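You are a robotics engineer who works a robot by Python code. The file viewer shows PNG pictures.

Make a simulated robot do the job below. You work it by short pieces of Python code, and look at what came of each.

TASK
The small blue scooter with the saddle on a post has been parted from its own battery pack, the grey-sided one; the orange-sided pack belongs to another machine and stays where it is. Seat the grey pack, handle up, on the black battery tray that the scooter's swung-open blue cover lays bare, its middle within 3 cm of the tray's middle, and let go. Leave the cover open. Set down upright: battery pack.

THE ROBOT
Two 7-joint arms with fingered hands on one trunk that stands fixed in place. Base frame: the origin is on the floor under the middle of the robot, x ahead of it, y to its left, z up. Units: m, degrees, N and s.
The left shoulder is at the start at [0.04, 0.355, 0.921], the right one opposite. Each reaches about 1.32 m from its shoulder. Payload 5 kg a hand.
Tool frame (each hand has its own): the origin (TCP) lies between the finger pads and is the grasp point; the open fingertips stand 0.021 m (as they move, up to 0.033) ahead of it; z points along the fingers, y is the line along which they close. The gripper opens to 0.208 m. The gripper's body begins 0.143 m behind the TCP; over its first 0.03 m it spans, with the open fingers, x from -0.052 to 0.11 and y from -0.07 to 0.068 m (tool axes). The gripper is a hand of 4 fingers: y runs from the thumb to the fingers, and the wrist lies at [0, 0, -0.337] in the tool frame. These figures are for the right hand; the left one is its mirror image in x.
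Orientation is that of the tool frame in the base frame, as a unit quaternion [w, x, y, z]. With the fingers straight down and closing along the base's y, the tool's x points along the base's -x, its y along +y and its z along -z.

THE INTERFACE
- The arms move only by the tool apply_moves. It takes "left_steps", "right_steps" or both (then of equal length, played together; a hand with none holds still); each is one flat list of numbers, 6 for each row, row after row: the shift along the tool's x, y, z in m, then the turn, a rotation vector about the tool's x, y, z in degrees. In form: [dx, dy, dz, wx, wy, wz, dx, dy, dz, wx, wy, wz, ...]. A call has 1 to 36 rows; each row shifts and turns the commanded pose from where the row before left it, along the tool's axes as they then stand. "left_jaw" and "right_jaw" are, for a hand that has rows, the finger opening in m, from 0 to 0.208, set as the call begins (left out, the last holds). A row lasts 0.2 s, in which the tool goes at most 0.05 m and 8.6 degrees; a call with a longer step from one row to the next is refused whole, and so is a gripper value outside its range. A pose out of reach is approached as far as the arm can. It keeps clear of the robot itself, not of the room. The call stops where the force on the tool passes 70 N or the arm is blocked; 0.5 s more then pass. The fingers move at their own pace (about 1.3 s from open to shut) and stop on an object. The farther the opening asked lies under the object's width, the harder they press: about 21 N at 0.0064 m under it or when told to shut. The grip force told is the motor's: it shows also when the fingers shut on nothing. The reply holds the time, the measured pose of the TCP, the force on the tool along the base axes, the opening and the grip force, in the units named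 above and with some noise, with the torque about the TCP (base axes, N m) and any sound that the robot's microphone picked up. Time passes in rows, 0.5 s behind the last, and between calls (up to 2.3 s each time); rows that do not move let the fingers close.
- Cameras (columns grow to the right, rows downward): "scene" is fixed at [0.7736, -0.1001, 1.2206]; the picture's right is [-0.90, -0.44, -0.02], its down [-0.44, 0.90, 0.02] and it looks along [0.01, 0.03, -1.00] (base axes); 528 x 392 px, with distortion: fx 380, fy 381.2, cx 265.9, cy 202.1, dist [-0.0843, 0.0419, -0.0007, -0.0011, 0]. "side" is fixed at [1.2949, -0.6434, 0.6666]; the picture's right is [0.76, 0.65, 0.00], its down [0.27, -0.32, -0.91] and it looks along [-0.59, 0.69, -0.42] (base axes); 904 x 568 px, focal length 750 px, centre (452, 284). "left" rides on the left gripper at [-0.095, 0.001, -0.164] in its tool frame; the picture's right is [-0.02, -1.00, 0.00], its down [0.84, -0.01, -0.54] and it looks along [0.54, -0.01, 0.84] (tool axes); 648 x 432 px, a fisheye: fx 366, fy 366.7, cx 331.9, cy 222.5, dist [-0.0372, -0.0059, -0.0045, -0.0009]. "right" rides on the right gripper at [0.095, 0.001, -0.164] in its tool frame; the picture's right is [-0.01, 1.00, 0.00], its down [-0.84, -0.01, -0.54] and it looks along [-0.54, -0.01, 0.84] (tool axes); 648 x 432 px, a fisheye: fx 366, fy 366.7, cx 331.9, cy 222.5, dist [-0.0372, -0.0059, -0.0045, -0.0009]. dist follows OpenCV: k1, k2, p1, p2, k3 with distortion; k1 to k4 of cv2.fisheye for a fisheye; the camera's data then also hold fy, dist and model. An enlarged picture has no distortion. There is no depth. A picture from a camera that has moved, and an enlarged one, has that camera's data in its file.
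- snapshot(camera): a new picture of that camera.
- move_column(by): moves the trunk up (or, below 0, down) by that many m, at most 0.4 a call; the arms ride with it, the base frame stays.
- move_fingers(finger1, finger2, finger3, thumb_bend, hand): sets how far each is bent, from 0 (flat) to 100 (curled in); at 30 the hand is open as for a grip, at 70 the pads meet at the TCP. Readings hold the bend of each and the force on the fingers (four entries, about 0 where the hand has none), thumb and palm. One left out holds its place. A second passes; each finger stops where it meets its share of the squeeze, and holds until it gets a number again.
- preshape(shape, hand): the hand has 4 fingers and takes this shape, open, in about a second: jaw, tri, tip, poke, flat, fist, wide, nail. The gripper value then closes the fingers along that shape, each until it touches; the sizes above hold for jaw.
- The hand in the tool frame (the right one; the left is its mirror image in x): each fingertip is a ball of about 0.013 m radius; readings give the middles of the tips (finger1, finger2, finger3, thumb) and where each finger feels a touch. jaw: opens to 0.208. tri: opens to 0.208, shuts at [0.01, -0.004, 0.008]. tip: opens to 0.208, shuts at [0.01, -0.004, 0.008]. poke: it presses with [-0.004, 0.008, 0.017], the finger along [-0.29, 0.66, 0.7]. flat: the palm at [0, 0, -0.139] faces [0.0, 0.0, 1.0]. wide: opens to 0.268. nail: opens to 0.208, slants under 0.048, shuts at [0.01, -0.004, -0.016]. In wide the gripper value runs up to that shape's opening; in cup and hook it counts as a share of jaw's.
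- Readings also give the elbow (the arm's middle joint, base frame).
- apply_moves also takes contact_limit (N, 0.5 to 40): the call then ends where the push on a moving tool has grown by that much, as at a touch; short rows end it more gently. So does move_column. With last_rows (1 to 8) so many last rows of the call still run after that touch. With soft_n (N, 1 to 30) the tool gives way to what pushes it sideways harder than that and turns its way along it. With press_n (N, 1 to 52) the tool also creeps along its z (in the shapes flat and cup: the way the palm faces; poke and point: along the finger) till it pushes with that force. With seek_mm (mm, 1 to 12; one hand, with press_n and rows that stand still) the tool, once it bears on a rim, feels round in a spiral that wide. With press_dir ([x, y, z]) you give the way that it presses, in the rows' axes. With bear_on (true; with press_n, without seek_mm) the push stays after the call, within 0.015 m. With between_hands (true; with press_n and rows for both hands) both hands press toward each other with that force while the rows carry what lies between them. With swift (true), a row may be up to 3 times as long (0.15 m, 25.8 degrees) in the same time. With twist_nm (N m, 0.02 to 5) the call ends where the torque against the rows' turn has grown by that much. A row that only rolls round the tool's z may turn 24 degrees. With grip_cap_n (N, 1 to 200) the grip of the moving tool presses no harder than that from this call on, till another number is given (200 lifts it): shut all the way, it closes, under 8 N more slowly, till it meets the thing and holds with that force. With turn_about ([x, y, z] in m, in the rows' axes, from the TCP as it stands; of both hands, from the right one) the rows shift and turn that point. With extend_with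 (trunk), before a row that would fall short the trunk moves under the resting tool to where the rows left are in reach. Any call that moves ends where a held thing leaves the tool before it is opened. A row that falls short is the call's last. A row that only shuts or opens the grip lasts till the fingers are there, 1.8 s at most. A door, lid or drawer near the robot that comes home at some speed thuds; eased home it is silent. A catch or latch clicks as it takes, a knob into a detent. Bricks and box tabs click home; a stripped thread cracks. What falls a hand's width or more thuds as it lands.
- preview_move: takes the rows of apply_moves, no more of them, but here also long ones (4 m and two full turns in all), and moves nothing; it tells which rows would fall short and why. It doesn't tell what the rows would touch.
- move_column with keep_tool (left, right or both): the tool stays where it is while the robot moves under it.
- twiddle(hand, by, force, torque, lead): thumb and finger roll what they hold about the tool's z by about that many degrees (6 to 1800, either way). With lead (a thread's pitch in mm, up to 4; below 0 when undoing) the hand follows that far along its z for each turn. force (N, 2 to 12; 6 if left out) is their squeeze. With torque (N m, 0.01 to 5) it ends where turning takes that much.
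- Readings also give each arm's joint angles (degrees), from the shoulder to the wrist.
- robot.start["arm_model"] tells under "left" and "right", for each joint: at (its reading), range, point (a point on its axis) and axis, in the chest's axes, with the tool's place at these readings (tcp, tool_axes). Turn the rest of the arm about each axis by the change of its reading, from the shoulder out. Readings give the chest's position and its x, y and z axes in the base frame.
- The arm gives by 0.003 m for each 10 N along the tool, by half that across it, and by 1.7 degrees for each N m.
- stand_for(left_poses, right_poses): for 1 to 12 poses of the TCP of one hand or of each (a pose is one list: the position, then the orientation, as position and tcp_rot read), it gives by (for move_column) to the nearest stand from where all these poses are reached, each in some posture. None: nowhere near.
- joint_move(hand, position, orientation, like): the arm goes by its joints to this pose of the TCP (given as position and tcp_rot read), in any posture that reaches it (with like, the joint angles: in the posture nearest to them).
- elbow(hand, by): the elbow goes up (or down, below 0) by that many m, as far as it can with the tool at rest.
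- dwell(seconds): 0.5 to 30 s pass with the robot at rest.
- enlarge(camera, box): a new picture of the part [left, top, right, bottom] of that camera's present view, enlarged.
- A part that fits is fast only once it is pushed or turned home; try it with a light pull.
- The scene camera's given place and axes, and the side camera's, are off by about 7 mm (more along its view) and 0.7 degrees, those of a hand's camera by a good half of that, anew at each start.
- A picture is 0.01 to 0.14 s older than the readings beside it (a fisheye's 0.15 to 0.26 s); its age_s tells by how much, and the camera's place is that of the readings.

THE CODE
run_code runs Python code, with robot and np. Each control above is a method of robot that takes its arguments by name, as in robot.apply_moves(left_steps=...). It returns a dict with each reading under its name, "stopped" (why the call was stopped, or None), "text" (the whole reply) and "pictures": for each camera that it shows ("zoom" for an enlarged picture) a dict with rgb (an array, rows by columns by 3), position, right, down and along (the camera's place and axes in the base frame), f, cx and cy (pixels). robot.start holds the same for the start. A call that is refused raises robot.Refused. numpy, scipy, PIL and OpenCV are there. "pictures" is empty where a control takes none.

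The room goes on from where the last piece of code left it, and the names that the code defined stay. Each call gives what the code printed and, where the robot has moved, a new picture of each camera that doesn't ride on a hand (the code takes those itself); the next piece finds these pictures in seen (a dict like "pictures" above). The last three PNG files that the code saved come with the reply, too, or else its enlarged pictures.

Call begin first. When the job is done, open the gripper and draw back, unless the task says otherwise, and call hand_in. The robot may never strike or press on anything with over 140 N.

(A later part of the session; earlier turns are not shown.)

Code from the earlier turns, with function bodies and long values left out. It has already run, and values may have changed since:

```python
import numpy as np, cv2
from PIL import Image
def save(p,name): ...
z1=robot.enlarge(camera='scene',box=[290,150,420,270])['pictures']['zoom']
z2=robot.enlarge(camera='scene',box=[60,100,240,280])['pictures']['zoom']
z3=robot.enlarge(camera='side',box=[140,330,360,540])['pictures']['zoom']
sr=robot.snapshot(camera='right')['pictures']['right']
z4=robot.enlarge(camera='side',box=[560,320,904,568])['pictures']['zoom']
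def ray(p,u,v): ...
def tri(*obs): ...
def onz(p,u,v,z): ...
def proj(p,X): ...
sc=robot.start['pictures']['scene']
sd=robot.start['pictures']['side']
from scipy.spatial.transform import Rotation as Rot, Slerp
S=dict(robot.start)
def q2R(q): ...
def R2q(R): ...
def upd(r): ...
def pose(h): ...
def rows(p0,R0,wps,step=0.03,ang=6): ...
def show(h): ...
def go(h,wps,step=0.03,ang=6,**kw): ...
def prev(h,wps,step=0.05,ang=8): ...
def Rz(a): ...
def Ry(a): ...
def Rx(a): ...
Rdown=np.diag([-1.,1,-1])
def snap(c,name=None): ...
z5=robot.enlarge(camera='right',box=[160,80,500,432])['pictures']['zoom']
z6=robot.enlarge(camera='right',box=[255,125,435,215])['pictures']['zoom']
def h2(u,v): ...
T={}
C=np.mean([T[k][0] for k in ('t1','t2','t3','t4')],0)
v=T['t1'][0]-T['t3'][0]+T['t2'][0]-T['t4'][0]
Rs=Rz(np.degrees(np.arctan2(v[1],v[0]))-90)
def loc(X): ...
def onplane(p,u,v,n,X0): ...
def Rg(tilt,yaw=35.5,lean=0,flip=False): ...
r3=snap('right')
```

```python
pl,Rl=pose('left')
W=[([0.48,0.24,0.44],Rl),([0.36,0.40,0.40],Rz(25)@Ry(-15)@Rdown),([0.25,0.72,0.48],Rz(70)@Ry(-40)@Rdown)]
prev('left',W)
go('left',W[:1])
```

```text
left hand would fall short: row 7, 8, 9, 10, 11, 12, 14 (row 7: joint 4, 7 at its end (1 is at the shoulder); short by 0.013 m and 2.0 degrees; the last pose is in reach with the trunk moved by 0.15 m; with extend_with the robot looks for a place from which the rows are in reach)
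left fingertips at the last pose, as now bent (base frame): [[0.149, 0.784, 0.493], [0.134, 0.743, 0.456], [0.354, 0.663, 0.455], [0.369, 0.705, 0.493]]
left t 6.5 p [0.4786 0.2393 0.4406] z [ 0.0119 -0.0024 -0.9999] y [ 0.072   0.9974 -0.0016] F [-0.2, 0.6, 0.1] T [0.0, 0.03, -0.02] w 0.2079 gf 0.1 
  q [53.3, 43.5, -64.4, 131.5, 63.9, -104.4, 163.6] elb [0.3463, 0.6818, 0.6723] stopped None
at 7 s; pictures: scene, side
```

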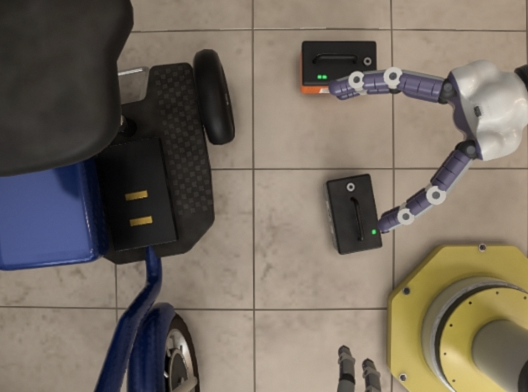

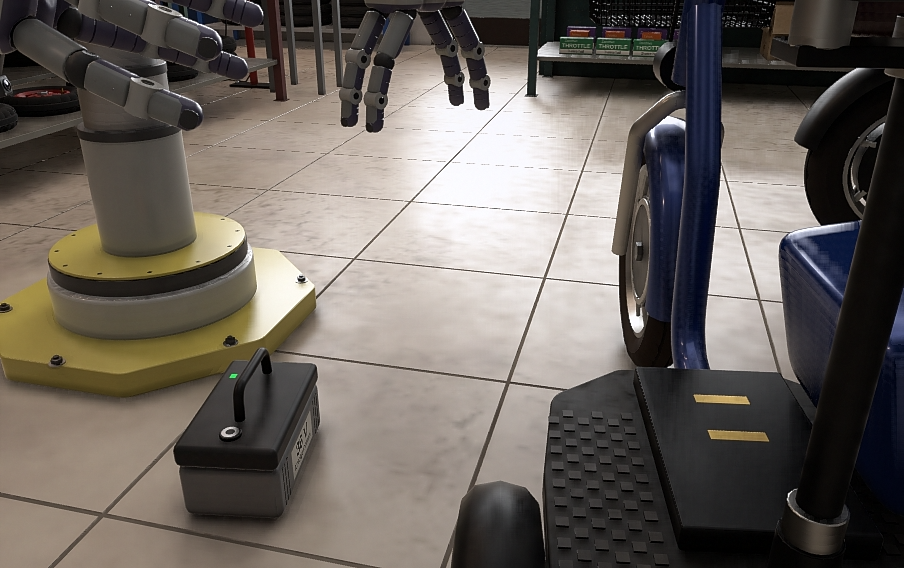

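```python
AM=robot.start['arm_model']
def fk(h,q,chest=None):
    m=AM[h]; R=np.eye(3); t=np.zeros(3); pts=[]
    for i in range(7):
        a=np.array(m['axis'][i]); a=a/np.linalg.norm(a); p=np.array(m['point'][i])
        pts.append(R@p+t)
        Ri=Rot.from_rotvec(a*np.radians(q[i]-m['at'][i])).as_matrix()
        t=t+R@(p-Ri@p); R=R@Ri
    pts.append(R@np.array(m['tcp'])+t); Rt=R@np.array(m['tool_axes']).T
    cp,ca=chest if chest else (np.array(S['chest position']),np.array(S['chest axes']).T)
    return np.array([cp+ca@p for p in pts]),ca@Rt
P,Rr=fk('left',S['left_joint angles']); print(P,Rr,pose('left'),S['chest position'],S['chest axes'])
P,Rr=fk('right',S['right_joint angles']); print(P,Rr,pose('right'))
for q in ([10,45,-50,100,60,-70,146],[0,50,-20,100,60,-70,146],[-10,60,-30,110,60,-60,146],[20,60,-30,110,60,-60,146],[10,70,-40,100,60,-50,146]):
    P,Rr=fk('left',q); print(q,P[3],P[5],P[7],Rr[:,2])
```

```text
[[0.0408 0.2689 0.9211]
 [0.0408 0.3556 0.9211]
 [0.1242 0.4608 0.848 ]
 [0.3466 0.6821 0.6742]
 [0.4107 0.5427 0.6969]
 [0.4751 0.2401 0.7781]
 [0.4759 0.2401 0.723 ]
 [0.4797 0.2393 0.441 ]] [[-0.9972  0.0729  0.0132]
 [ 0.0729  0.9974 -0.0024]
 [-0.0134 -0.0014 -0.9999]] (array([0.4786, 0.2393, 0.4406]), array([[-0.9973,  0.072 ,  0.0119],
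       [ 0.072 ,  0.9974, -0.0024],
       [-0.0121, -0.0016, -0.9999]])) [0.0209, 0.0003, 0.9227] [[0.9968, 0.0, -0.0796], [0.0, 1.0, 0.0], [0.0796, 0.0, 0.9968]]
[[ 0.0408 -0.2683  0.9211]
 [ 0.0408 -0.355   0.9211]
 [ 0.0649 -0.5003  0.8799]
 [ 0.1543 -0.8297  0.7697]
 [ 0.2647 -0.7257  0.7374]
 [ 0.4432 -0.4623  0.7045]
 [ 0.479  -0.4258  0.6842]
 [ 0.6627 -0.2387  0.5799]] [[-0.268  -0.7102  0.651 ]
 [-0.2547  0.7039  0.6631]
 [-0.9292  0.0118 -0.3695]] (array([ 0.6612, -0.2404,  0.5787]), array([[-0.2695, -0.7092,  0.6515],
       [-0.2554,  0.7049,  0.6617],
       [-0.9285,  0.012 , -0.3711]]))
[10, 45, -50, 100, 60, -70, 146] [0.1007 0.6959 0.5446] [0.4223 0.4095 0.3517] [0.3315 0.3046 0.0444] [-0.2693 -0.3113 -0.9114]
[0, 50, -20, 100, 60, -70, 146] [0.0488 0.7379 0.5821] [0.4813 0.6    0.4532] [0.4943 0.5075 0.1293] [ 0.0385 -0.2746 -0.9608]
[-10, 60, -30, 110, 60, -60, 146] [0.0039 0.7877 0.6509] [0.3513 0.5649 0.4222] [0.3232 0.4722 0.0992] [-0.0834 -0.275  -0.9579]
[20, 60, -30, 110, 60, -60, 146] [0.144  0.7877 0.6686] [0.5592 0.5649 0.6443] [0.6963 0.4722 0.3506] [ 0.4067 -0.275  -0.8712]
[10, 70, -40, 100, 60, -50, 146] [0.0878 0.8263 0.728 ] [0.4714 0.6806 0.495 ] [0.5398 0.6544 0.1659] [ 0.2028 -0.078  -0.9761]
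at 7 s; pictures: none, as the robot has not moved
```

```python
for yaw in (0,-30,-60):
    W=[([0.42,0.42,0.33],Rx(10)@Rz(yaw/2)@Rdown),([0.33,0.70,0.36],Rx(30)@Rz(yaw)@Rdown),([0.2,1.05,0.62],Rx(60)@Rz(yaw)@Rdown)]
    print(yaw); prev('left',W)
```

```text
0
every row is in reach
left fingertips at the last pose, as now bent (base frame): [[0.234, 1.115, 0.721], [0.176, 1.115, 0.722], [0.174, 0.998, 0.519], [0.232, 0.998, 0.518]]
-30
every row is in reach
left fingertips at the last pose, as now bent (base frame): [[0.288, 1.099, 0.695], [0.238, 1.114, 0.721], [0.119, 1.013, 0.546], [0.169, 0.999, 0.521]]
-60
every row is in reach
left fingertips at the last pose, as now bent (base frame): [[0.32, 1.073, 0.647], [0.292, 1.098, 0.691], [0.088, 1.04, 0.592], [0.116, 1.015, 0.549]]
at 7 s; pictures: scene, side
```

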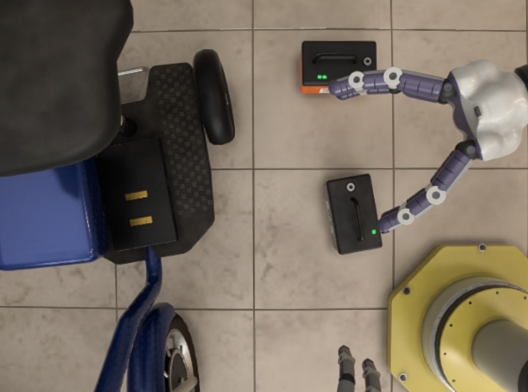

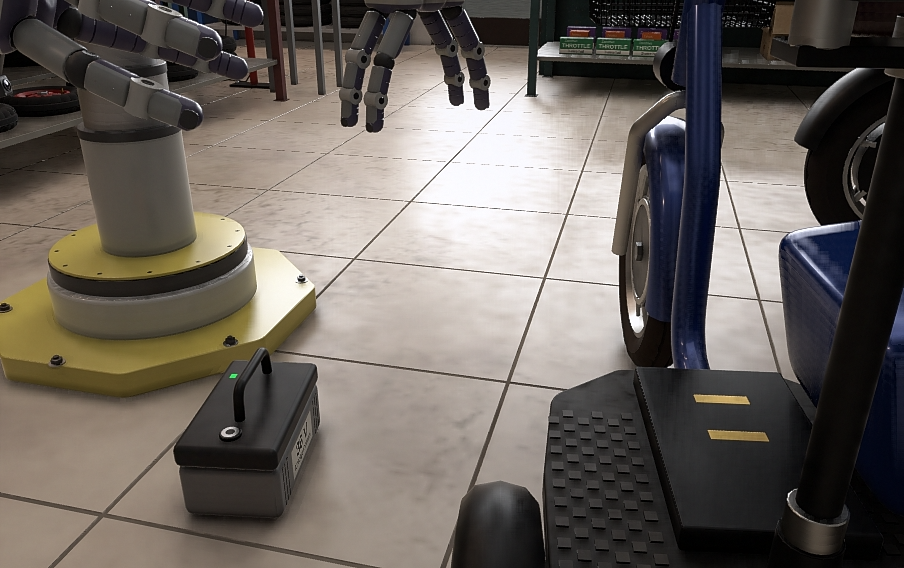

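```python
yaw=-30
W=[([0.39,0.42,0.33],Rx(10)@Rz(yaw/2)@Rdown),([0.28,0.72,0.36],Rx(30)@Rz(yaw)@Rdown),([0.15,1.05,0.62],Rx(60)@Rz(yaw)@Rdown)]
prev('left',W)
go('left',W[:2])
l2=snap('left','l2.png')
```

```text
every row is in reach
left fingertips at the last pose, as now bent (base frame): [[0.238, 1.099, 0.696], [0.188, 1.114, 0.722], [0.069, 1.013, 0.547], [0.119, 0.999, 0.522]]
left t 10.8 p [0.2805 0.7197 0.3628] z [-0.0106  0.5012 -0.8653] y [0.5064 0.7489 0.4276] F [-0.2, 0.5, 0.8] T [0.01, 0.03, 0.01] w 0.2079 gf 0.0 
  q [33.7, 93.1, -77.2, 139.4, 36.4, -85.4, 122.4] elb [0.0545, 0.8684, 0.9171] stopped None
at 11 s; pictures: scene, side, l2.png
```

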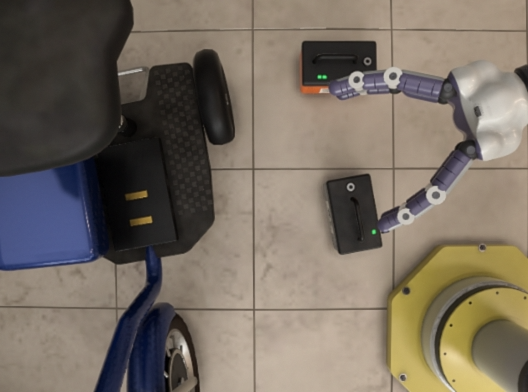

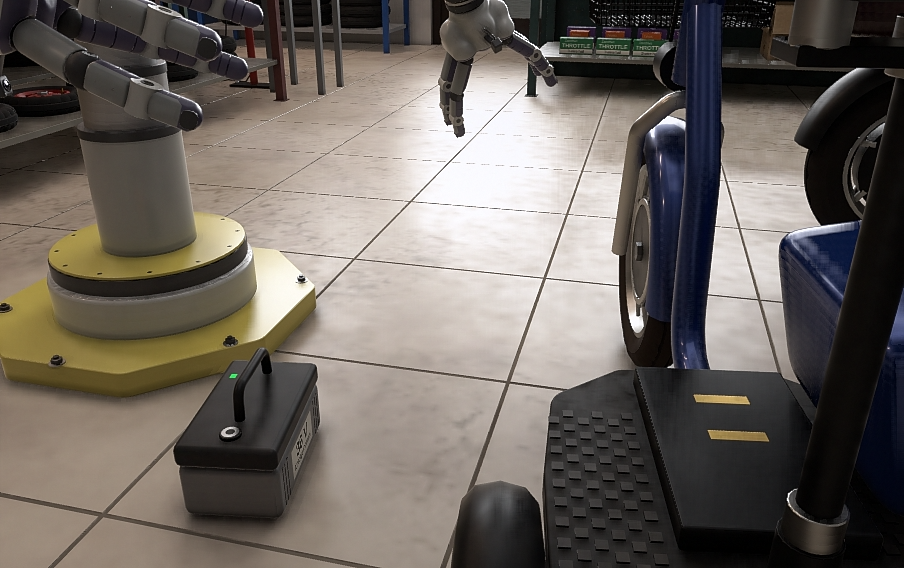

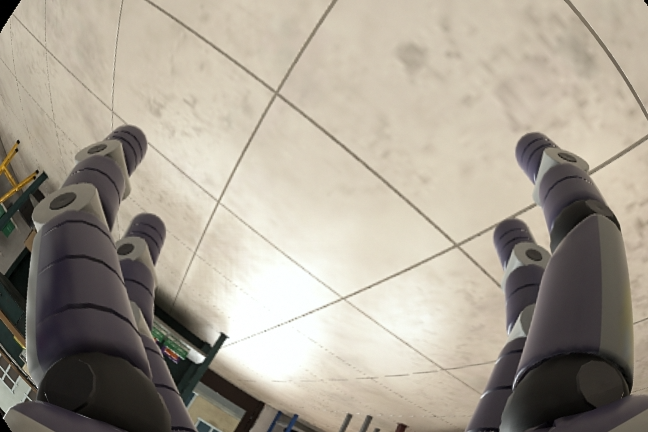

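```python
go('left',W[2:])
G=Rg(35,flip=True)
H0=np.array([0.527,-0.155,0.148])
Wr=[([0.60,-0.17,0.42],Rg(45,flip=True)),(H0+[0.02,0,0.13],G)]
prev('right',Wr)
```

```text
left t 14.3 p [0.1498 1.0506 0.6204] z [ 0.0021  0.8655 -0.5009] y [0.4984 0.4333 0.7509] F [-0.6, 0.4, -0.5] T [0.03, -0.04, -0.05] w 0.2079 gf 0.1 
  q [35.6, 130.7, -86.0, 136.1, 19.8, -70.5, 114.2] elb [-0.1153, 0.7667, 1.1799] stopped None
every row is in reach
right fingertips at the last pose, as now bent (base frame): [[0.612, -0.073, 0.339], [0.646, -0.12, 0.339], [0.49, -0.232, 0.205], [0.457, -0.184, 0.205]]
at 14 s; pictures: scene, side
```

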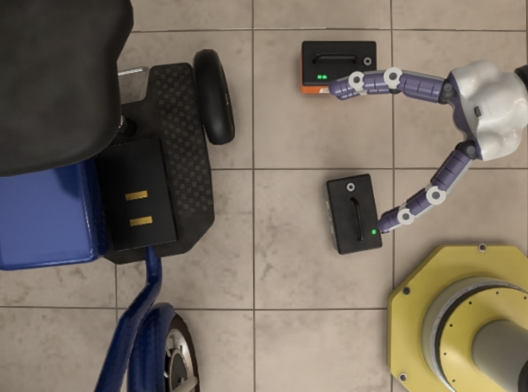

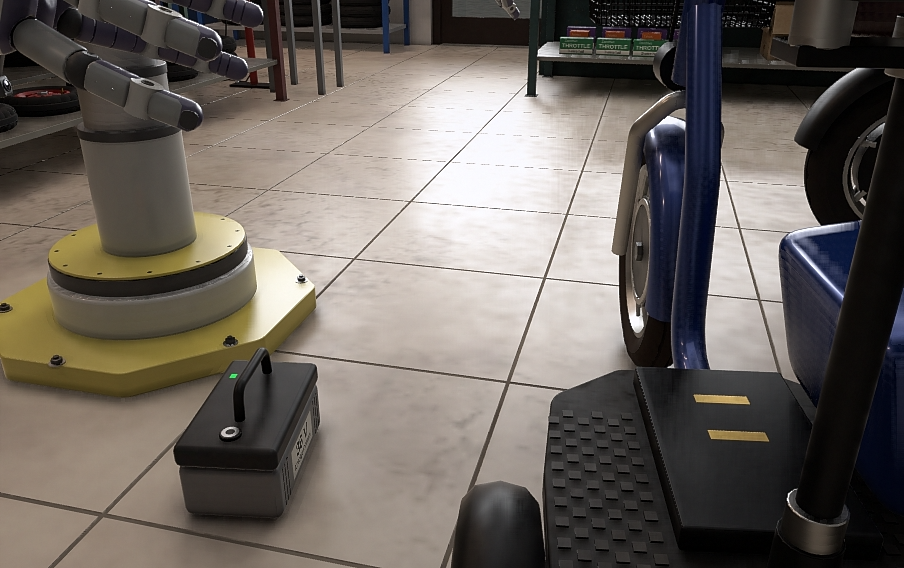

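```python
go('right',Wr,right_jaw=0.06)
upd(robot.dwell(seconds=0.6))
print(S['right_fingertips'],S['right_bend'])
r4=snap('right','r4.png'); r4s=dict(S)
z7=robot.enlarge(camera='side',box=[60,130,400,540])['pictures']['zoom']; save(z7,'z7.png')
```

```text
right t 19.3 p [ 0.5479 -0.1558  0.278 ] z [ 0.4715  0.3317 -0.8171] y [0.6654 0.4743 0.5765] F [0.5, -0.1, 0.5] T [0.06, 0.11, 0.08] w 0.0606 gf 0.0 
  q [6.0, 33.3, -39.3, 126.0, 17.4, -69.0, 15.7] elb [0.0802, -0.6146, 0.4799] stopped None
[[0.0286, 0.042, 0.0078], [-0.0288, 0.0432, 0.0092], [-0.0286, -0.0428, 0.0082], [0.0284, -0.0434, 0.0087]] [59.0, 59.0, 59.0, 58.0]
at 20 s; pictures: scene, side, r4.png, z7.png
```

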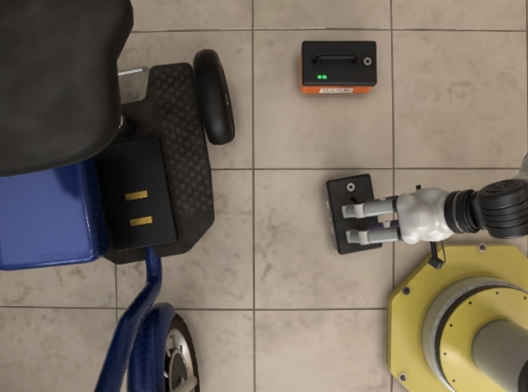

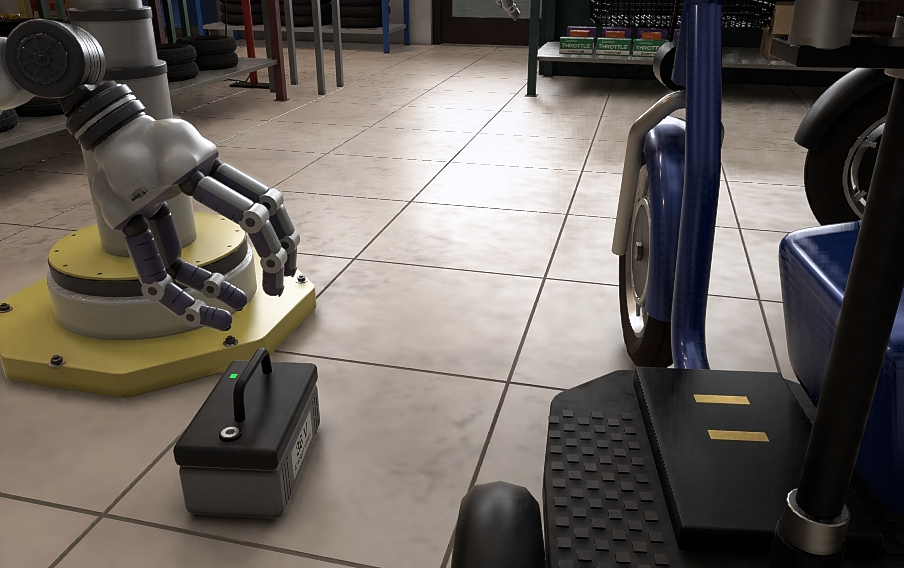

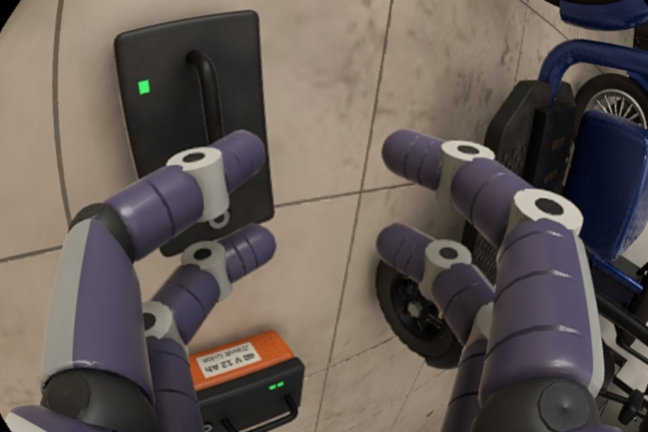

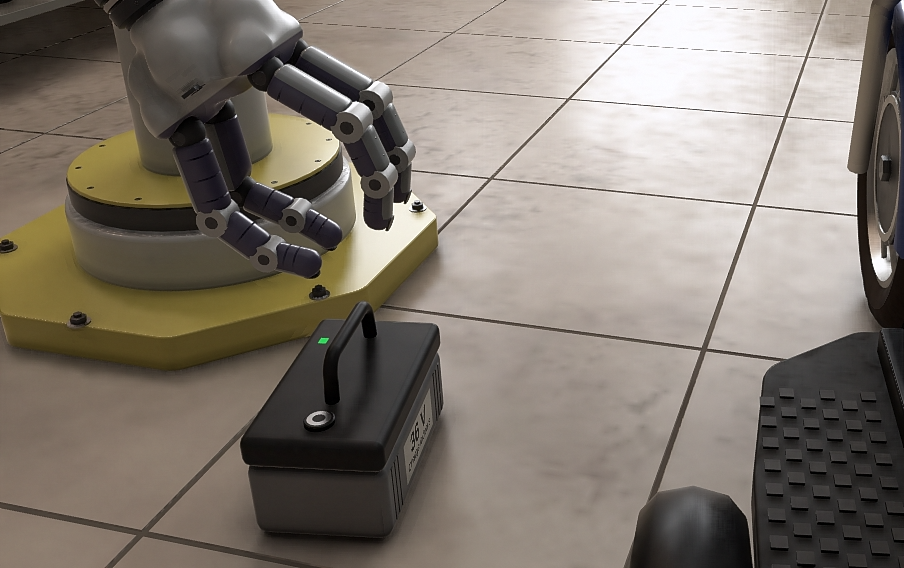

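```python
def big(p,name,k=2,g=0.7):
    im=Image.fromarray((255*(p['rgb']/255.)**g).astype(np.uint8)); im.resize((im.width*k,im.height*k),Image.LANCZOS).save(name)
go('right',[(H0-0.16*G[:,2]+0.03*G[:,0],G)],right_jaw=0.12)
upd(robot.dwell(seconds=0.6))
r5=snap('right'); r5s=dict(S); big(r5,'r5.png'); sd5=snap('side'); sc5=snap('scene')
G2=Rg(20,flip=True)
go('right',[(H0-0.10*G2[:,2]-0.06*G2[:,0],G2)])
upd(robot.dwell(seconds=0.6))
r6=snap('right'); r6s=dict(S); big(r6,'r6.png'); sd6=snap('side'); sc6=snap('scene')
```

```text
right t 21.1 p [ 0.4351 -0.1821  0.2798] z [ 0.4721  0.3332 -0.8161] y [0.6647 0.4735 0.5779] F [0.0, 0.4, -0.3] T [0.0, -0.01, 0.0] w 0.119 gf 0.0 
  q [-7.3, 39.9, -38.6, 136.1, 9.8, -65.6, 19.7] elb [-0.0164, -0.6648, 0.5161] stopped None
right t 22.9 p [ 0.5325 -0.2248  0.2425] z [ 0.2745  0.198  -0.941 ] y [0.765  0.5479 0.3385] F [-0.9, 0.0, 0.9] T [0.01, -0.02, -0.02] w 0.1191 gf 0.0 
  q [11.3, 35.2, -38.6, 122.1, 27.7, -82.5, 13.2] elb [0.1182, -0.6297, 0.4947] stopped None
at 23 s; pictures: scene, side, r5.png, r6.png
```

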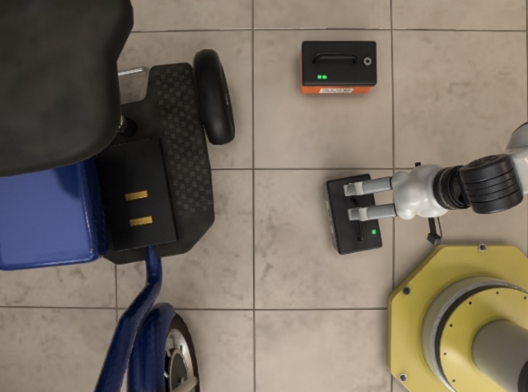

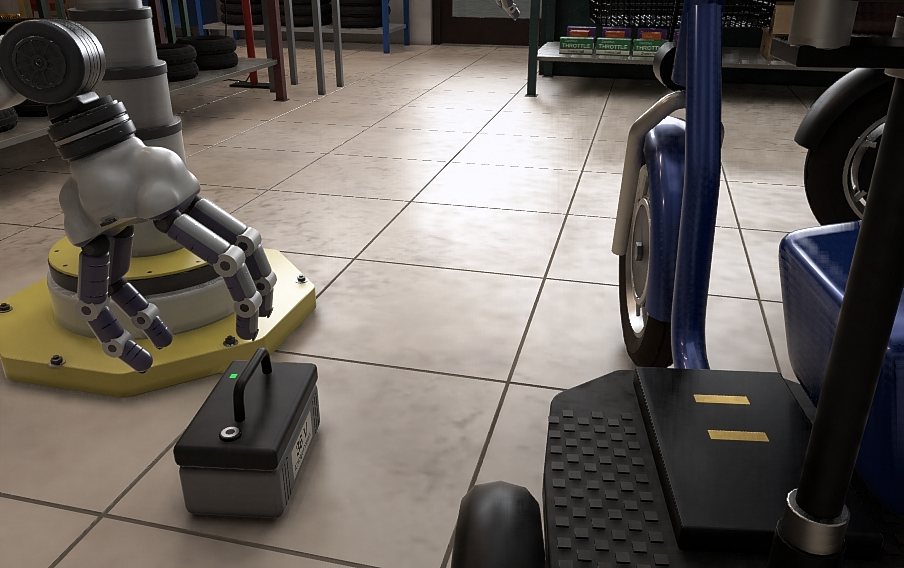

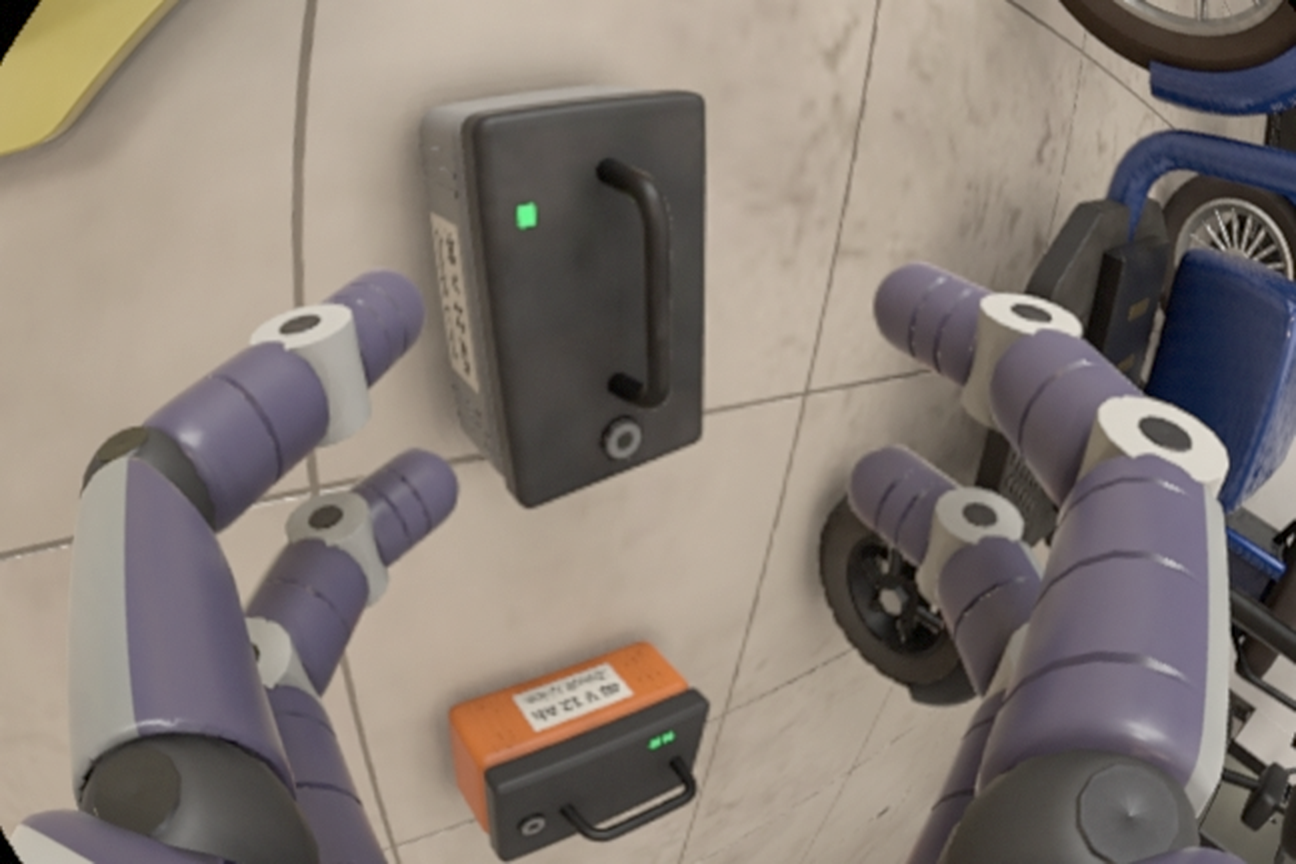

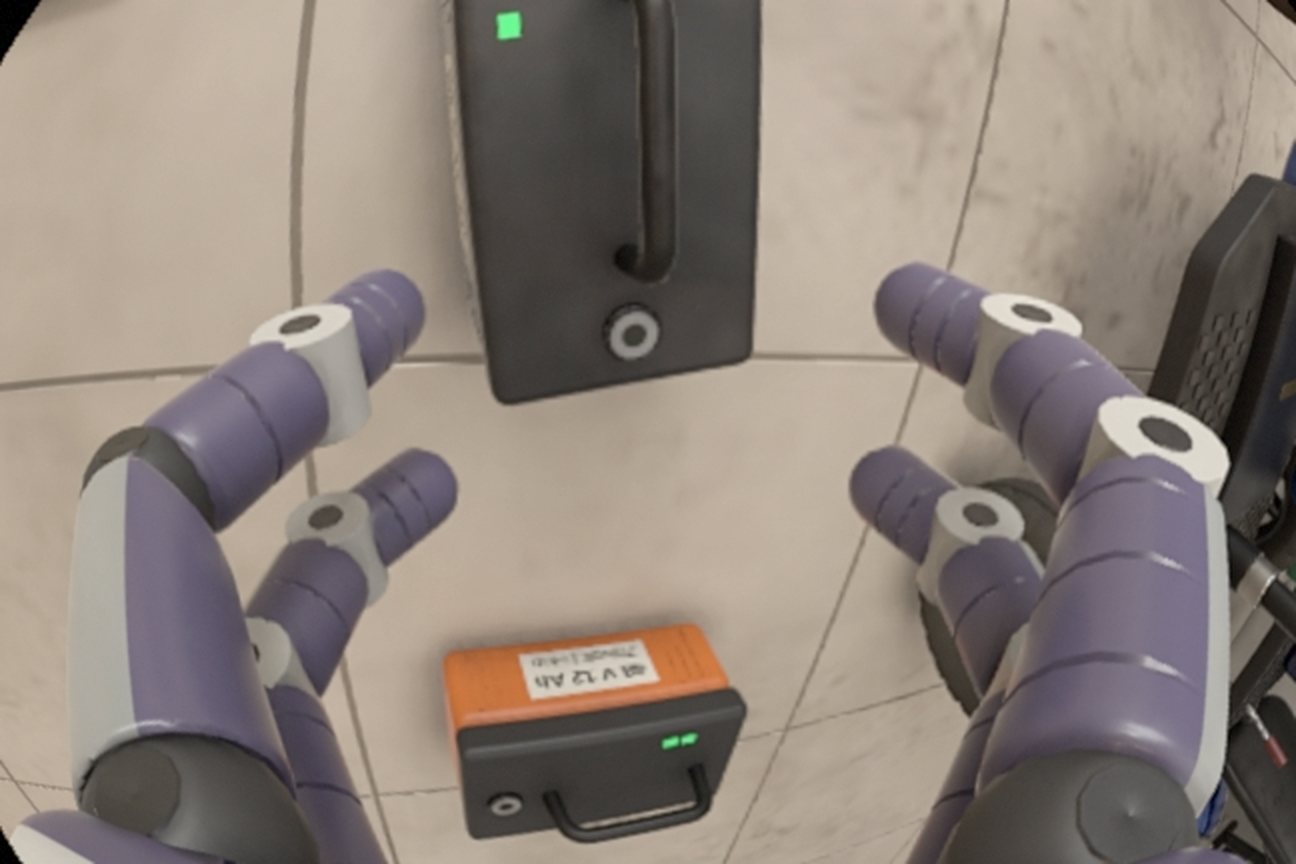

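```python
from scipy.optimize import least_squares
def adj(p,d):
    q=dict(p); M=np.stack([p['right'],p['down'],p['along']],1)
    U,_,Vt=np.linalg.svd(M); M=U@Vt
    q['position']=np.array(p['position'])+M@d[:3]
    M2=M@Rot.from_rotvec(d[3:]).as_matrix(); q['right'],q['down'],q['along']=M2[:,0],M2[:,1],M2[:,2]
    return q
OB=[]  # name, cam, pic, uv, sigma px
def ob(n,cam,p,uv,s=1.): OB.append((n,cam,p,np.array(uv,float),s))
ob('lock','scene',z1,(247,121),1.5);ob('lock','side',z3,(399,277),2);ob('lock','right',sr,(384,155));ob('lock','right',r5,h2(622,440));ob('lock','right',r6,h2(633,335))
ob('led','scene',z1,(323,267),1.5);ob('led','side',z3,(407,124),2);ob('led','right',sr,(446,69));ob('led','right',r5,h2(526,216));ob('led','right',r6,h2(509,26));ob('led','right',r4,(143.5,87))
ob('olock','scene',sc,(367,61));ob('olock','right',sr,(171,237));ob('olock','right',r5,h2(532,826));ob('olock','right',r6,h2(506,805))
ob('oled','scene',sc,(322,77));ob('oled','right',sr,(238,279));ob('oled','right',r5,h2(661,740));ob('oled','right',r6,h2(679,741));ob('oled','right',r4,(276,386))
ob('fA','scene',sc,(254,169));ob('fA','right',sr,(412,262));ob('fA','right',r4,(361,192));ob('fA','right',r5,h2(805,394));ob('fA','right',r6,h2(921,364))
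ob('fB','scene',sc,(393,169));ob('fB','side',sd,(104,515));ob('fB','right',sr,(290,63))
ob('fC','scene',sc,(254,309));ob('fC','side',sd,(508,382))
for n,a,b,c in [('t1',(327,304),(291,108),(1024,508)),('t2',(191,328),(621,121),(1038,738)),('t3',(289,84),(397,474),(126,597)),('t4',(153,104),(852,490),(288,798)),('g1',(237,208),(525,265),(614,675)),('g2',(248,263),(487,182),(821,657))]:
    s=1 if n[0]=='g' else 2
    ob(n,'scene',z2,a,1.5*s);ob(n,'side',z4,b,2*s);ob(n,'right',z6,h2(*c),2*s)
FIX={}
def tipobs(tag,st,p,cam,uvs,s):
    P=np.array(st['right_position']);R=q2R(st['right_tcp_rot'])
    w=st['right_gripper_width']/2+0.013
    for i,uv in enumerate(uvs):
        if uv is None: continue
        FIX[tag+str(i)]=P+R@np.array([[0.029,w,0.008],[-0.029,w,0.008],[-0.029,-w,0.008],[0.029,-w,0.008]][i]); ob(tag+str(i),cam,p,uv,s)
tipobs('a',r6s,r6,'right',[h2(918,306),h2(888,487),h2(418,488),h2(383,311)],2)
tipobs('b',r4s,r4,'right',[(403,151),(395,243),(256,244),(244,151)],2)
tipobs('c',r4s,z7,'side',[(398,190),(379,215),(308,263),(328,236)],3)
names=sorted({o[0] for o in OB}-set(FIX)); cams=['scene','side','right']
X0=np.array([tri(*[(o[2],*o[3]) for o in OB if o[0]==n])[0] for n in names])
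def unpack(x): return {c:x[6*i:6*i+6] for i,c in enumerate(cams)},{**FIX,**{n:x[18+3*i:21+3*i] for i,n in enumerate(names)}}
def res(x):
    D,X=unpack(x); r=[]
    for n,c,p,uv,s in OB: r+=list((proj(adj(p,D[c]),X[n])[0]-uv)/s)
    for c in cams:
        k=0.6 if c=='right' else 1
        r+=list(D[c][:3]/(0.006*k))+list(D[c][3:]/np.radians(0.6*k))
    for n in ('fA','fB','fC'): r.append(X[n][2]/0.001)
    return np.array(r)
sol=least_squares(res,np.r_[np.zeros(18),X0.ravel()],loss='soft_l1',x_scale=0.01)
D,X=unpack(sol.x)
for c in cams: print(c,D[c][:3],np.degrees(D[c][3:]))
for n in names: print(n,X[n])
rr=res(sol.x); print(np.sqrt(np.mean(rr**2)),[(OB[i][0],OB[i][1],rr[2*i:2*i+2].round(1)) for i in range(len(OB)) if np.abs(rr[2*i:2*i+2]).max()>1.5])
def A(p,c): return adj(p,D[c])
az1,az3,asr,ar5,ar6,ar4=A(z1,'scene'),A(z3,'side'),A(sr,'right'),A(r5,'right'),A(r6,'right'),A(r4,'right')
print('h1',tri((az1,253,160),(az3,424,243),(ar5,*h2(622,384)),(ar6,*h2(630,257))))
print('h2',tri((az1,277,292),(az3,498,114),(ar5,*h2(610,171))))
print('c1',tri((az1,169,101),(az3,527,325),(ar5,*h2(702,440)),(ar6,*h2(752,357))))
print('c2',tri((az1,309,77),(az3,247,316),(ar5,*h2(528,505)),(ar6,*h2(500,405))))
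print('c3',tri((az1,352,316),(az3,406,83),(ar5,*h2(475,115))))
print('c4',tri((az1,211,340),(az3,631,92),(ar5,*h2(703,93))))
```

```text
scene [ 0.0002 -0.0023  0.005 ] [ 0.7504  0.1772 -0.067 ]
side [ 0.0001 -0.0017 -0.0103] [ 0.4469 -0.0694  0.0099]
right [ 0.0015  0.     -0.0051] [-0.0715  0.2754 -0.3819]
fA [ 0.8676 -0.1619  0.0001]
fB [ 0.4614 -0.359  -0.0002]
fC [ 0.6691  0.2426 -0.    ]
g1 [1.1069 0.0498 0.1988]
g2 [1.0657 0.1065 0.1987]
led [ 0.4633 -0.1458  0.1115]
lock [ 0.5818 -0.2323  0.115 ]
oled [ 0.7956 -0.486   0.1086]
olock [ 0.6973 -0.5857  0.1105]
t1 [0.9552 0.1105 0.1977]
t2 [1.0957 0.2141 0.1962]
t3 [ 1.1199 -0.1167  0.1976]
t4 [ 1.2585 -0.0157  0.1999]
0.5929094757593413 [('fA', 'right', array([ 0.3, -1.8])), ('b0', 'right', array([3. , 0.1])), ('b1', 'right', array([ 2.3, -0.4]))]
h1 (array([ 0.5619, -0.2034,  0.1115]), [0.001, 0.0017, 0.0021, 0.0005])
h2 (array([ 0.4906, -0.107 ,  0.1114]), [0.0007, 0.0011, 0.0012])
c1 (array([ 0.65  , -0.2159,  0.108 ]), [0.0036, 0.0038, 0.0019, 0.0013])
c2 (array([ 0.5472, -0.2903,  0.1078]), [0.0033, 0.0015, 0.0038, 0.0003])
c3 (array([ 0.4177, -0.1159,  0.1058]), [0.0015, 0.0003, 0.0013])
c4 (array([ 0.5216, -0.0418,  0.1059]), [0.0011, 0.0007, 0.0008])
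at 23 s; pictures: none, as the robot has not moved
```

```python
F1=np.array([0.5619,-0.2034,0.1115]);F2=np.array([0.4906,-0.107,0.1114])
Rp=Rz(36.5); Hc=(F1+F2)/2; Pc=np.array([0.5341,-0.166,0.111])
def pl_(X): l=Rp.T@(X-Hc); l[2]=X[2]; return l
for p,uv in [(ar5,h2(657,290)),(ar5,h2(645,290)),(ar5,h2(669,290)),(ar5,h2(655,220)),(ar5,h2(658,370)),(ar6,h2(657,130)),(ar6,h2(638,130)),(ar6,h2(677,130)),(az3,(455,100)),(ar4,(212,110))]:
    print(pl_(onplane(p,*uv,Rp[:,0],Hc)))
print('dia',np.linalg.norm(onz(ar6,*h2(638,130),0.158)-onz(ar6,*h2(677,130),0.158)))
C=np.mean([X[k] for k in ('t1','t2','t3','t4')],0); Rs=Rz(35.6); print('C',C,[loc(X[k]) for k in ('t1','t2','t3','t4','g1','g2')])
asd,asc,az6,az4=A(sd,'side'),A(sc,'scene'),A(z6,'right'),A(z4,'side')
print('cover',[ (loc(x),e) for x,e in [tri((az6,*h2(1052,1200)),(asd,787,238),(asc,92,257))]])
for uv in [(780,245),(783,280),(787,330),(795,372)]:
    print(loc(onplane(asd,*uv,Rs[:,1],C+Rs[:,1]*0.13)))
# finger joints in tool frame
for nm,p,st,pts in [('w60',ar4,r4s,[(195,157),(466,150),(548,206)]),('w119',ar5,r5s,[h2(299,323),h2(1031,312),h2(1164,433)])]:
    P=np.array(st['right_position']);R=q2R(st['right_tcp_rot'])
    print(nm,[ (R.T@(onplane(p,*uv,R[:,0],P+R[:,0]*0.043)-P)) for uv in pts])
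P=np.array(r4s['right_position']);R=q2R(r4s['right_tcp_rot']); az7=A(z7,'side')
print([ (R.T@(onplane(az7,*uv,R[:,0],P-R[:,0]*0.043)-P)) for uv in [(264,260),(211,223),(375,185),(348,127),(258,80)]])
```

```text
[-0.      0.0089  0.1517]
[0.     0.0058 0.1414]
[-0.      0.0119  0.1615]
[-0.      0.0433  0.1516]
[ 0.     -0.0339  0.1507]
[0.     0.0017 0.1521]
[ 0.     -0.001   0.1299]
[0.     0.0043 0.1723]
[ 0.     -0.0009  0.1548]
[0.     0.0184 0.1503]
dia 0.014404470045038533
C [1.1073 0.0481 0.1979] [array([-0.0873,  0.1393,  0.1977]), array([0.0872, 0.1418, 0.1962]), array([-0.0857, -0.1413,  0.1976]), array([ 0.0858, -0.1399,  0.1999]), array([0.0007, 0.0017, 0.1988]), array([0.0002, 0.0718, 0.1987])]
cover [(array([0.0634, 0.1357, 0.3737]), [0.0012, 0.0017, 0.0024])]
[0.0533 0.13   0.3675]
[0.0641 0.13   0.325 ]
[0.0798 0.13   0.2613]
[0.0991 0.13   0.2051]
w60 [array([ 0.043 , -0.0551, -0.0297]), array([ 0.043 ,  0.0623, -0.0236]), array([ 0.043 ,  0.0781, -0.0721])]
w119 [array([ 0.043 , -0.0794, -0.0273]), array([ 0.043 ,  0.0879, -0.0231]), array([ 0.043 ,  0.0919, -0.0761])]
[array([-0.043 , -0.0652, -0.018 ]), array([-0.043 , -0.0804, -0.071 ]), array([-0.043 ,  0.0675, -0.0177]), array([-0.043 ,  0.0827, -0.0702]), array([-0.043 ,  0.0466, -0.1431])]
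at 23 s; pictures: none, as the robot has not moved
```

```python
G=Rg(40,yaw=36.5,flip=True)
B=np.array([0.5263,-0.1552,0.152])-0.005*Rp[:,1]
go('right',[(B+[0.04,0.0,0.16],G)],right_jaw=0.04)
r=upd(robot.move_column(by=-0.2,keep_tool='right')); show('right'); show('left'); print(S['chest position'],S['chest axes'],S['trunk travel left (down, up)'])
def W_(u,v,z): p=C+Rs@np.array([u,v,0]); p[2]=z; return p
Gt=Rg(40,yaw=35.6,flip=True)
prev('right',[(B-0.06*G[:,2],G),(B,G),(B+[0.03,0,0.24],G),(W_(-0.25,0.03,0.39),Gt),(W_(-0.01,0.01,0.37),Gt),(W_(-0.01,0.01,0.34),Gt)])
```

```text
right t 24.7 p [ 0.5693 -0.1594  0.3135] z [ 0.5137  0.3791 -0.7697] y [0.6192 0.4572 0.6384] F [0.2, -0.6, 0.7] T [0.0, 0.01, 0.0] w 0.0449 gf 1.0 
  q [6.0, 34.7, -36.5, 127.6, 19.9, -65.6, 13.8] elb [0.0806, -0.6249, 0.4883] stopped None
right t 27.4 p [ 0.5699 -0.1593  0.3121] z [ 0.5182  0.3807 -0.7659] y [0.6153 0.456  0.643 ] F [-0.7, 0.1, 0.1] T [0.04, 0.01, -0.01] w 0.0403 gf 0.1 
  q [17.3, 34.0, -32.2, 141.8, 24.4, -82.6, 16.9] elb [0.1414, -0.6238, 0.3567] stopped None
left t 27.4 p [0.15   1.0495 0.4854] z [-0.0013  0.8683 -0.4961] y [0.4948 0.4316 0.7542] F [0.3, 0.6, 0.0] T [0.02, -0.03, 0.02] w 0.2079 gf 0.1 
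  q [40.0, 132.8, -89.1, 137.0, 15.4, -68.1, 119.5] elb [-0.0718, 0.7542, 1.0673] stopped None
[0.0537, -0.0008, 0.7887] [[0.9769, 0.0001, -0.2135], [-0.0001, 1.0, 0.0], [0.2135, 0.0, 0.9769]] [-0.165, 0.456]
right hand would fall short: row 9, 10 (row 9: joint 4 at its end (1 is at the shoulder); short by 0.035 m and 0.0 degrees; another posture of the arm reaches the last pose; with extend_with the robot looks for a place from which the rows are in reach)
right fingertips at the last pose, as now bent (base frame): [[1.1, 0.093, 0.355], [1.134, 0.045, 0.354], [1.093, 0.016, 0.312], [1.059, 0.063, 0.312]]
at 27 s; pictures: scene, side
```

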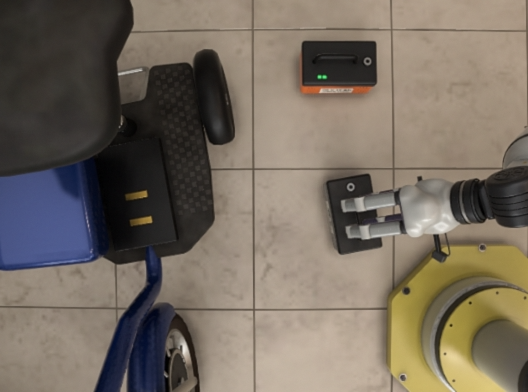

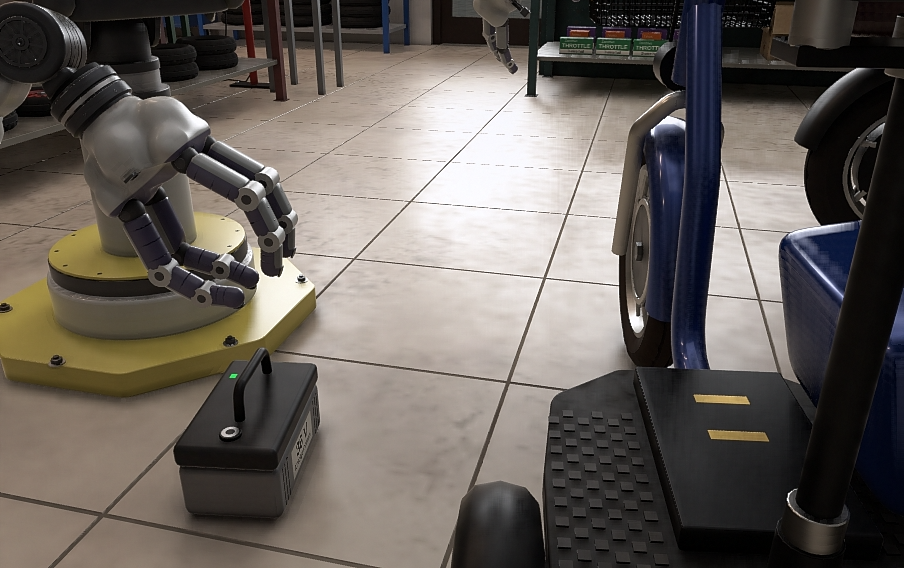

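```python
go('right',[([0.70,-0.13,0.39],Gt),(W_(-0.14,0.01,0.38),Gt)])
upd(robot.dwell(seconds=0.6))
r7=snap('right'); r7s=dict(S); big(r7,'r7.png')
z8=robot.enlarge(camera='scene',box=[40,60,300,300])['pictures']['zoom']; big(z8,'z8.png')
P,_=fk('right',S['right_joint angles']); print([loc(p) for p in P[3:]])
```

```text
right t 31.4 p [ 0.987 -0.025  0.379] z [ 0.5203  0.3755 -0.767 ] y [0.6234 0.4467 0.6417] F [-1.0, -0.4, 0.0] T [0.03, -0.02, -0.02] w 0.0404 gf 0.1 
  q [58.8, 8.3, -35.8, 83.8, 32.4, -77.0, 2.9] elb [0.4603, -0.4056, 0.4543] stopped None
[array([-0.7904,  0.0061,  0.4532]), array([-0.6411, -0.0061,  0.4936]), array([-0.356 ,  0.0107,  0.6376]), array([-0.3206,  0.0108,  0.5955]), array([-0.1391,  0.011 ,  0.3794])]
at 32 s; pictures: scene, side, r7.png, z8.png
```

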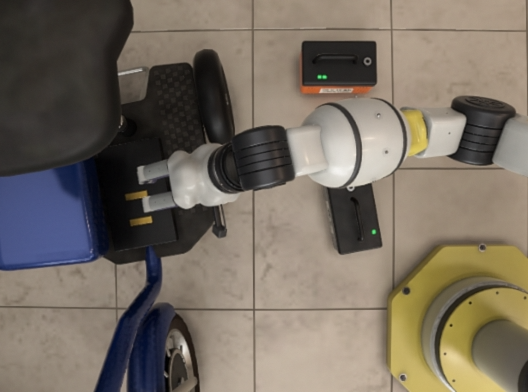

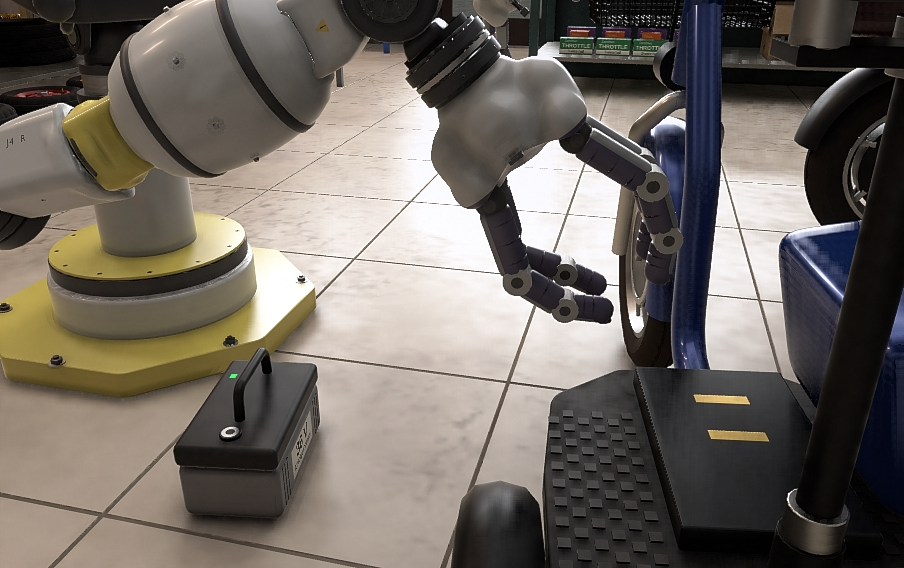

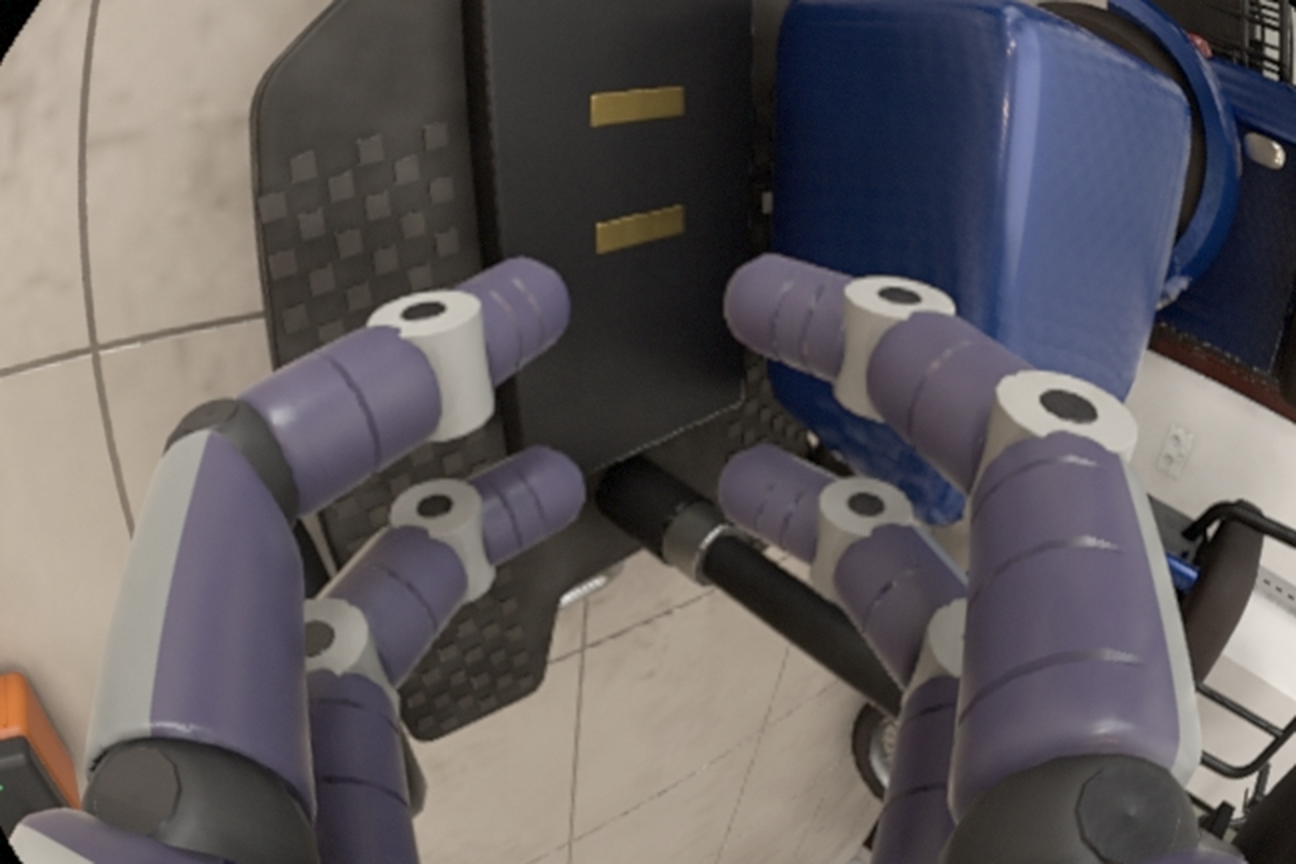

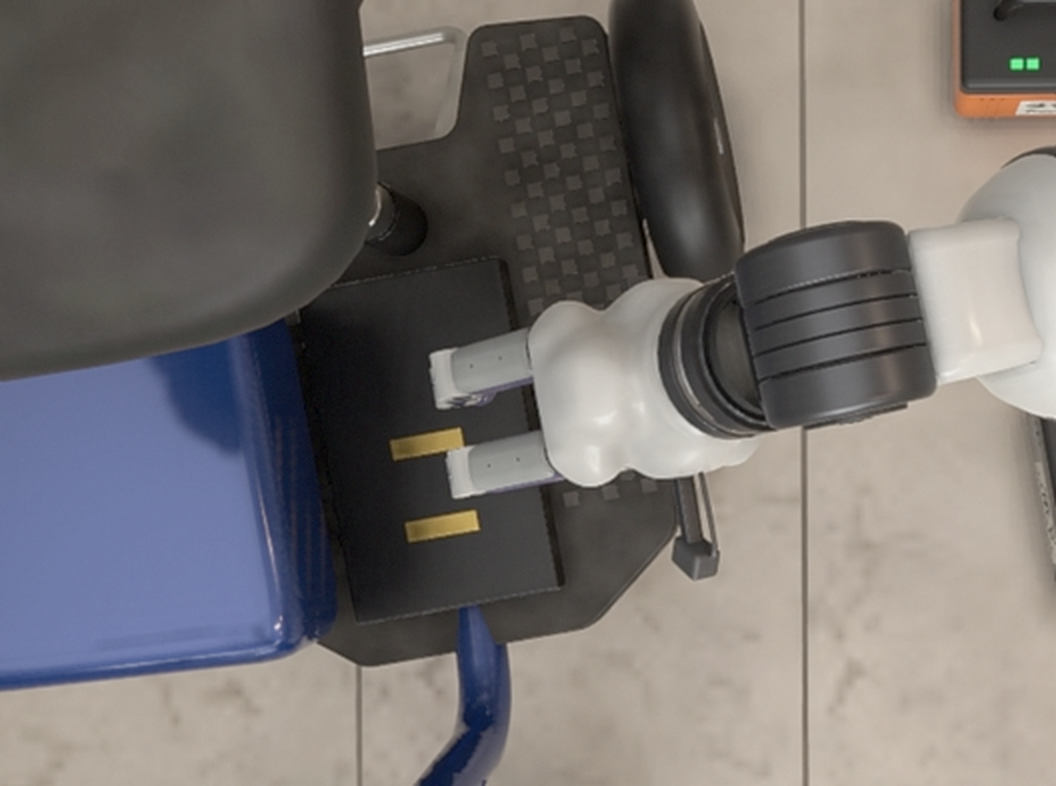

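```python
ar7=A(r7,'right')
print('g1',loc(onz(ar7,*h2(640,229),0.1987)),'g2',loc(onz(ar7,*h2(637,106),0.1987)))
Bg=B+0.006*Rp[:,0]; Bg[2]=0.151
go('right',[([0.70,-0.13,0.37],G),(Bg-0.045*G[:,2]+[0.03,0,0.07],G),(Bg-0.045*G[:,2],G)],right_jaw=0.032)
upd(robot.dwell(seconds=0.6)); show('right')
def look(tag,box=[140,280,340,480]):
    r=snap('right'); ar=A(r,'right')
    im=cv2.resize((255*(r['rgb']/255.)**0.7).astype(np.uint8),None,fx=2,fy=2,interpolation=cv2.INTER_CUBIC)
    Image.fromarray(im).save(tag+'_r.png')
    z=robot.enlarge(camera='side',box=box)['pictures']['zoom']; big(z,tag+'_s.png',1,0.7)
    p,R=pose('right'); print('bar in tool',R.T@(B-p))
    return r,z
r8,z9=look('a')
print(proj(A(r8,'right'),np.array([B-0.03*Rp[:,1],B,B+0.03*Rp[:,1]]))*2+0.5)
```

```text
g1 [-0.0017 -0.0012  0.1987] g2 [-0.0022  0.0689  0.1987]
right t 36.7 p [ 0.5108 -0.1744  0.1873] z [ 0.5217  0.3802 -0.7637] y [0.613  0.4555 0.6456] F [0.1, -0.8, 0.8] T [-0.03, -0.05, -0.02] w 0.032 gf 0.0 
  q [1.7, 38.0, -34.1, 136.9, 13.6, -64.1, 15.3] elb [0.025, -0.6541, 0.3699] stopped None
right t 37.3 p [ 0.511  -0.1746  0.1873] z [ 0.5197  0.3797 -0.7653] y [0.6145 0.4562 0.6436] F [-0.6, -0.2, 0.0] T [0.02, 0.01, 0.01] w 0.032 gf 0.1 
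  q [1.9, 38.0, -34.2, 136.9, 13.8, -64.5, 15.2] elb [0.0283, -0.653, 0.369] stopped None
bar in tool [ 0.0017 -0.0045  0.0424]
[[639.2653 422.537 ]
 [637.2477 340.8571]
 [635.2767 250.2348]]
at 37 s; pictures: scene, side, a_r.png, a_s.png
```

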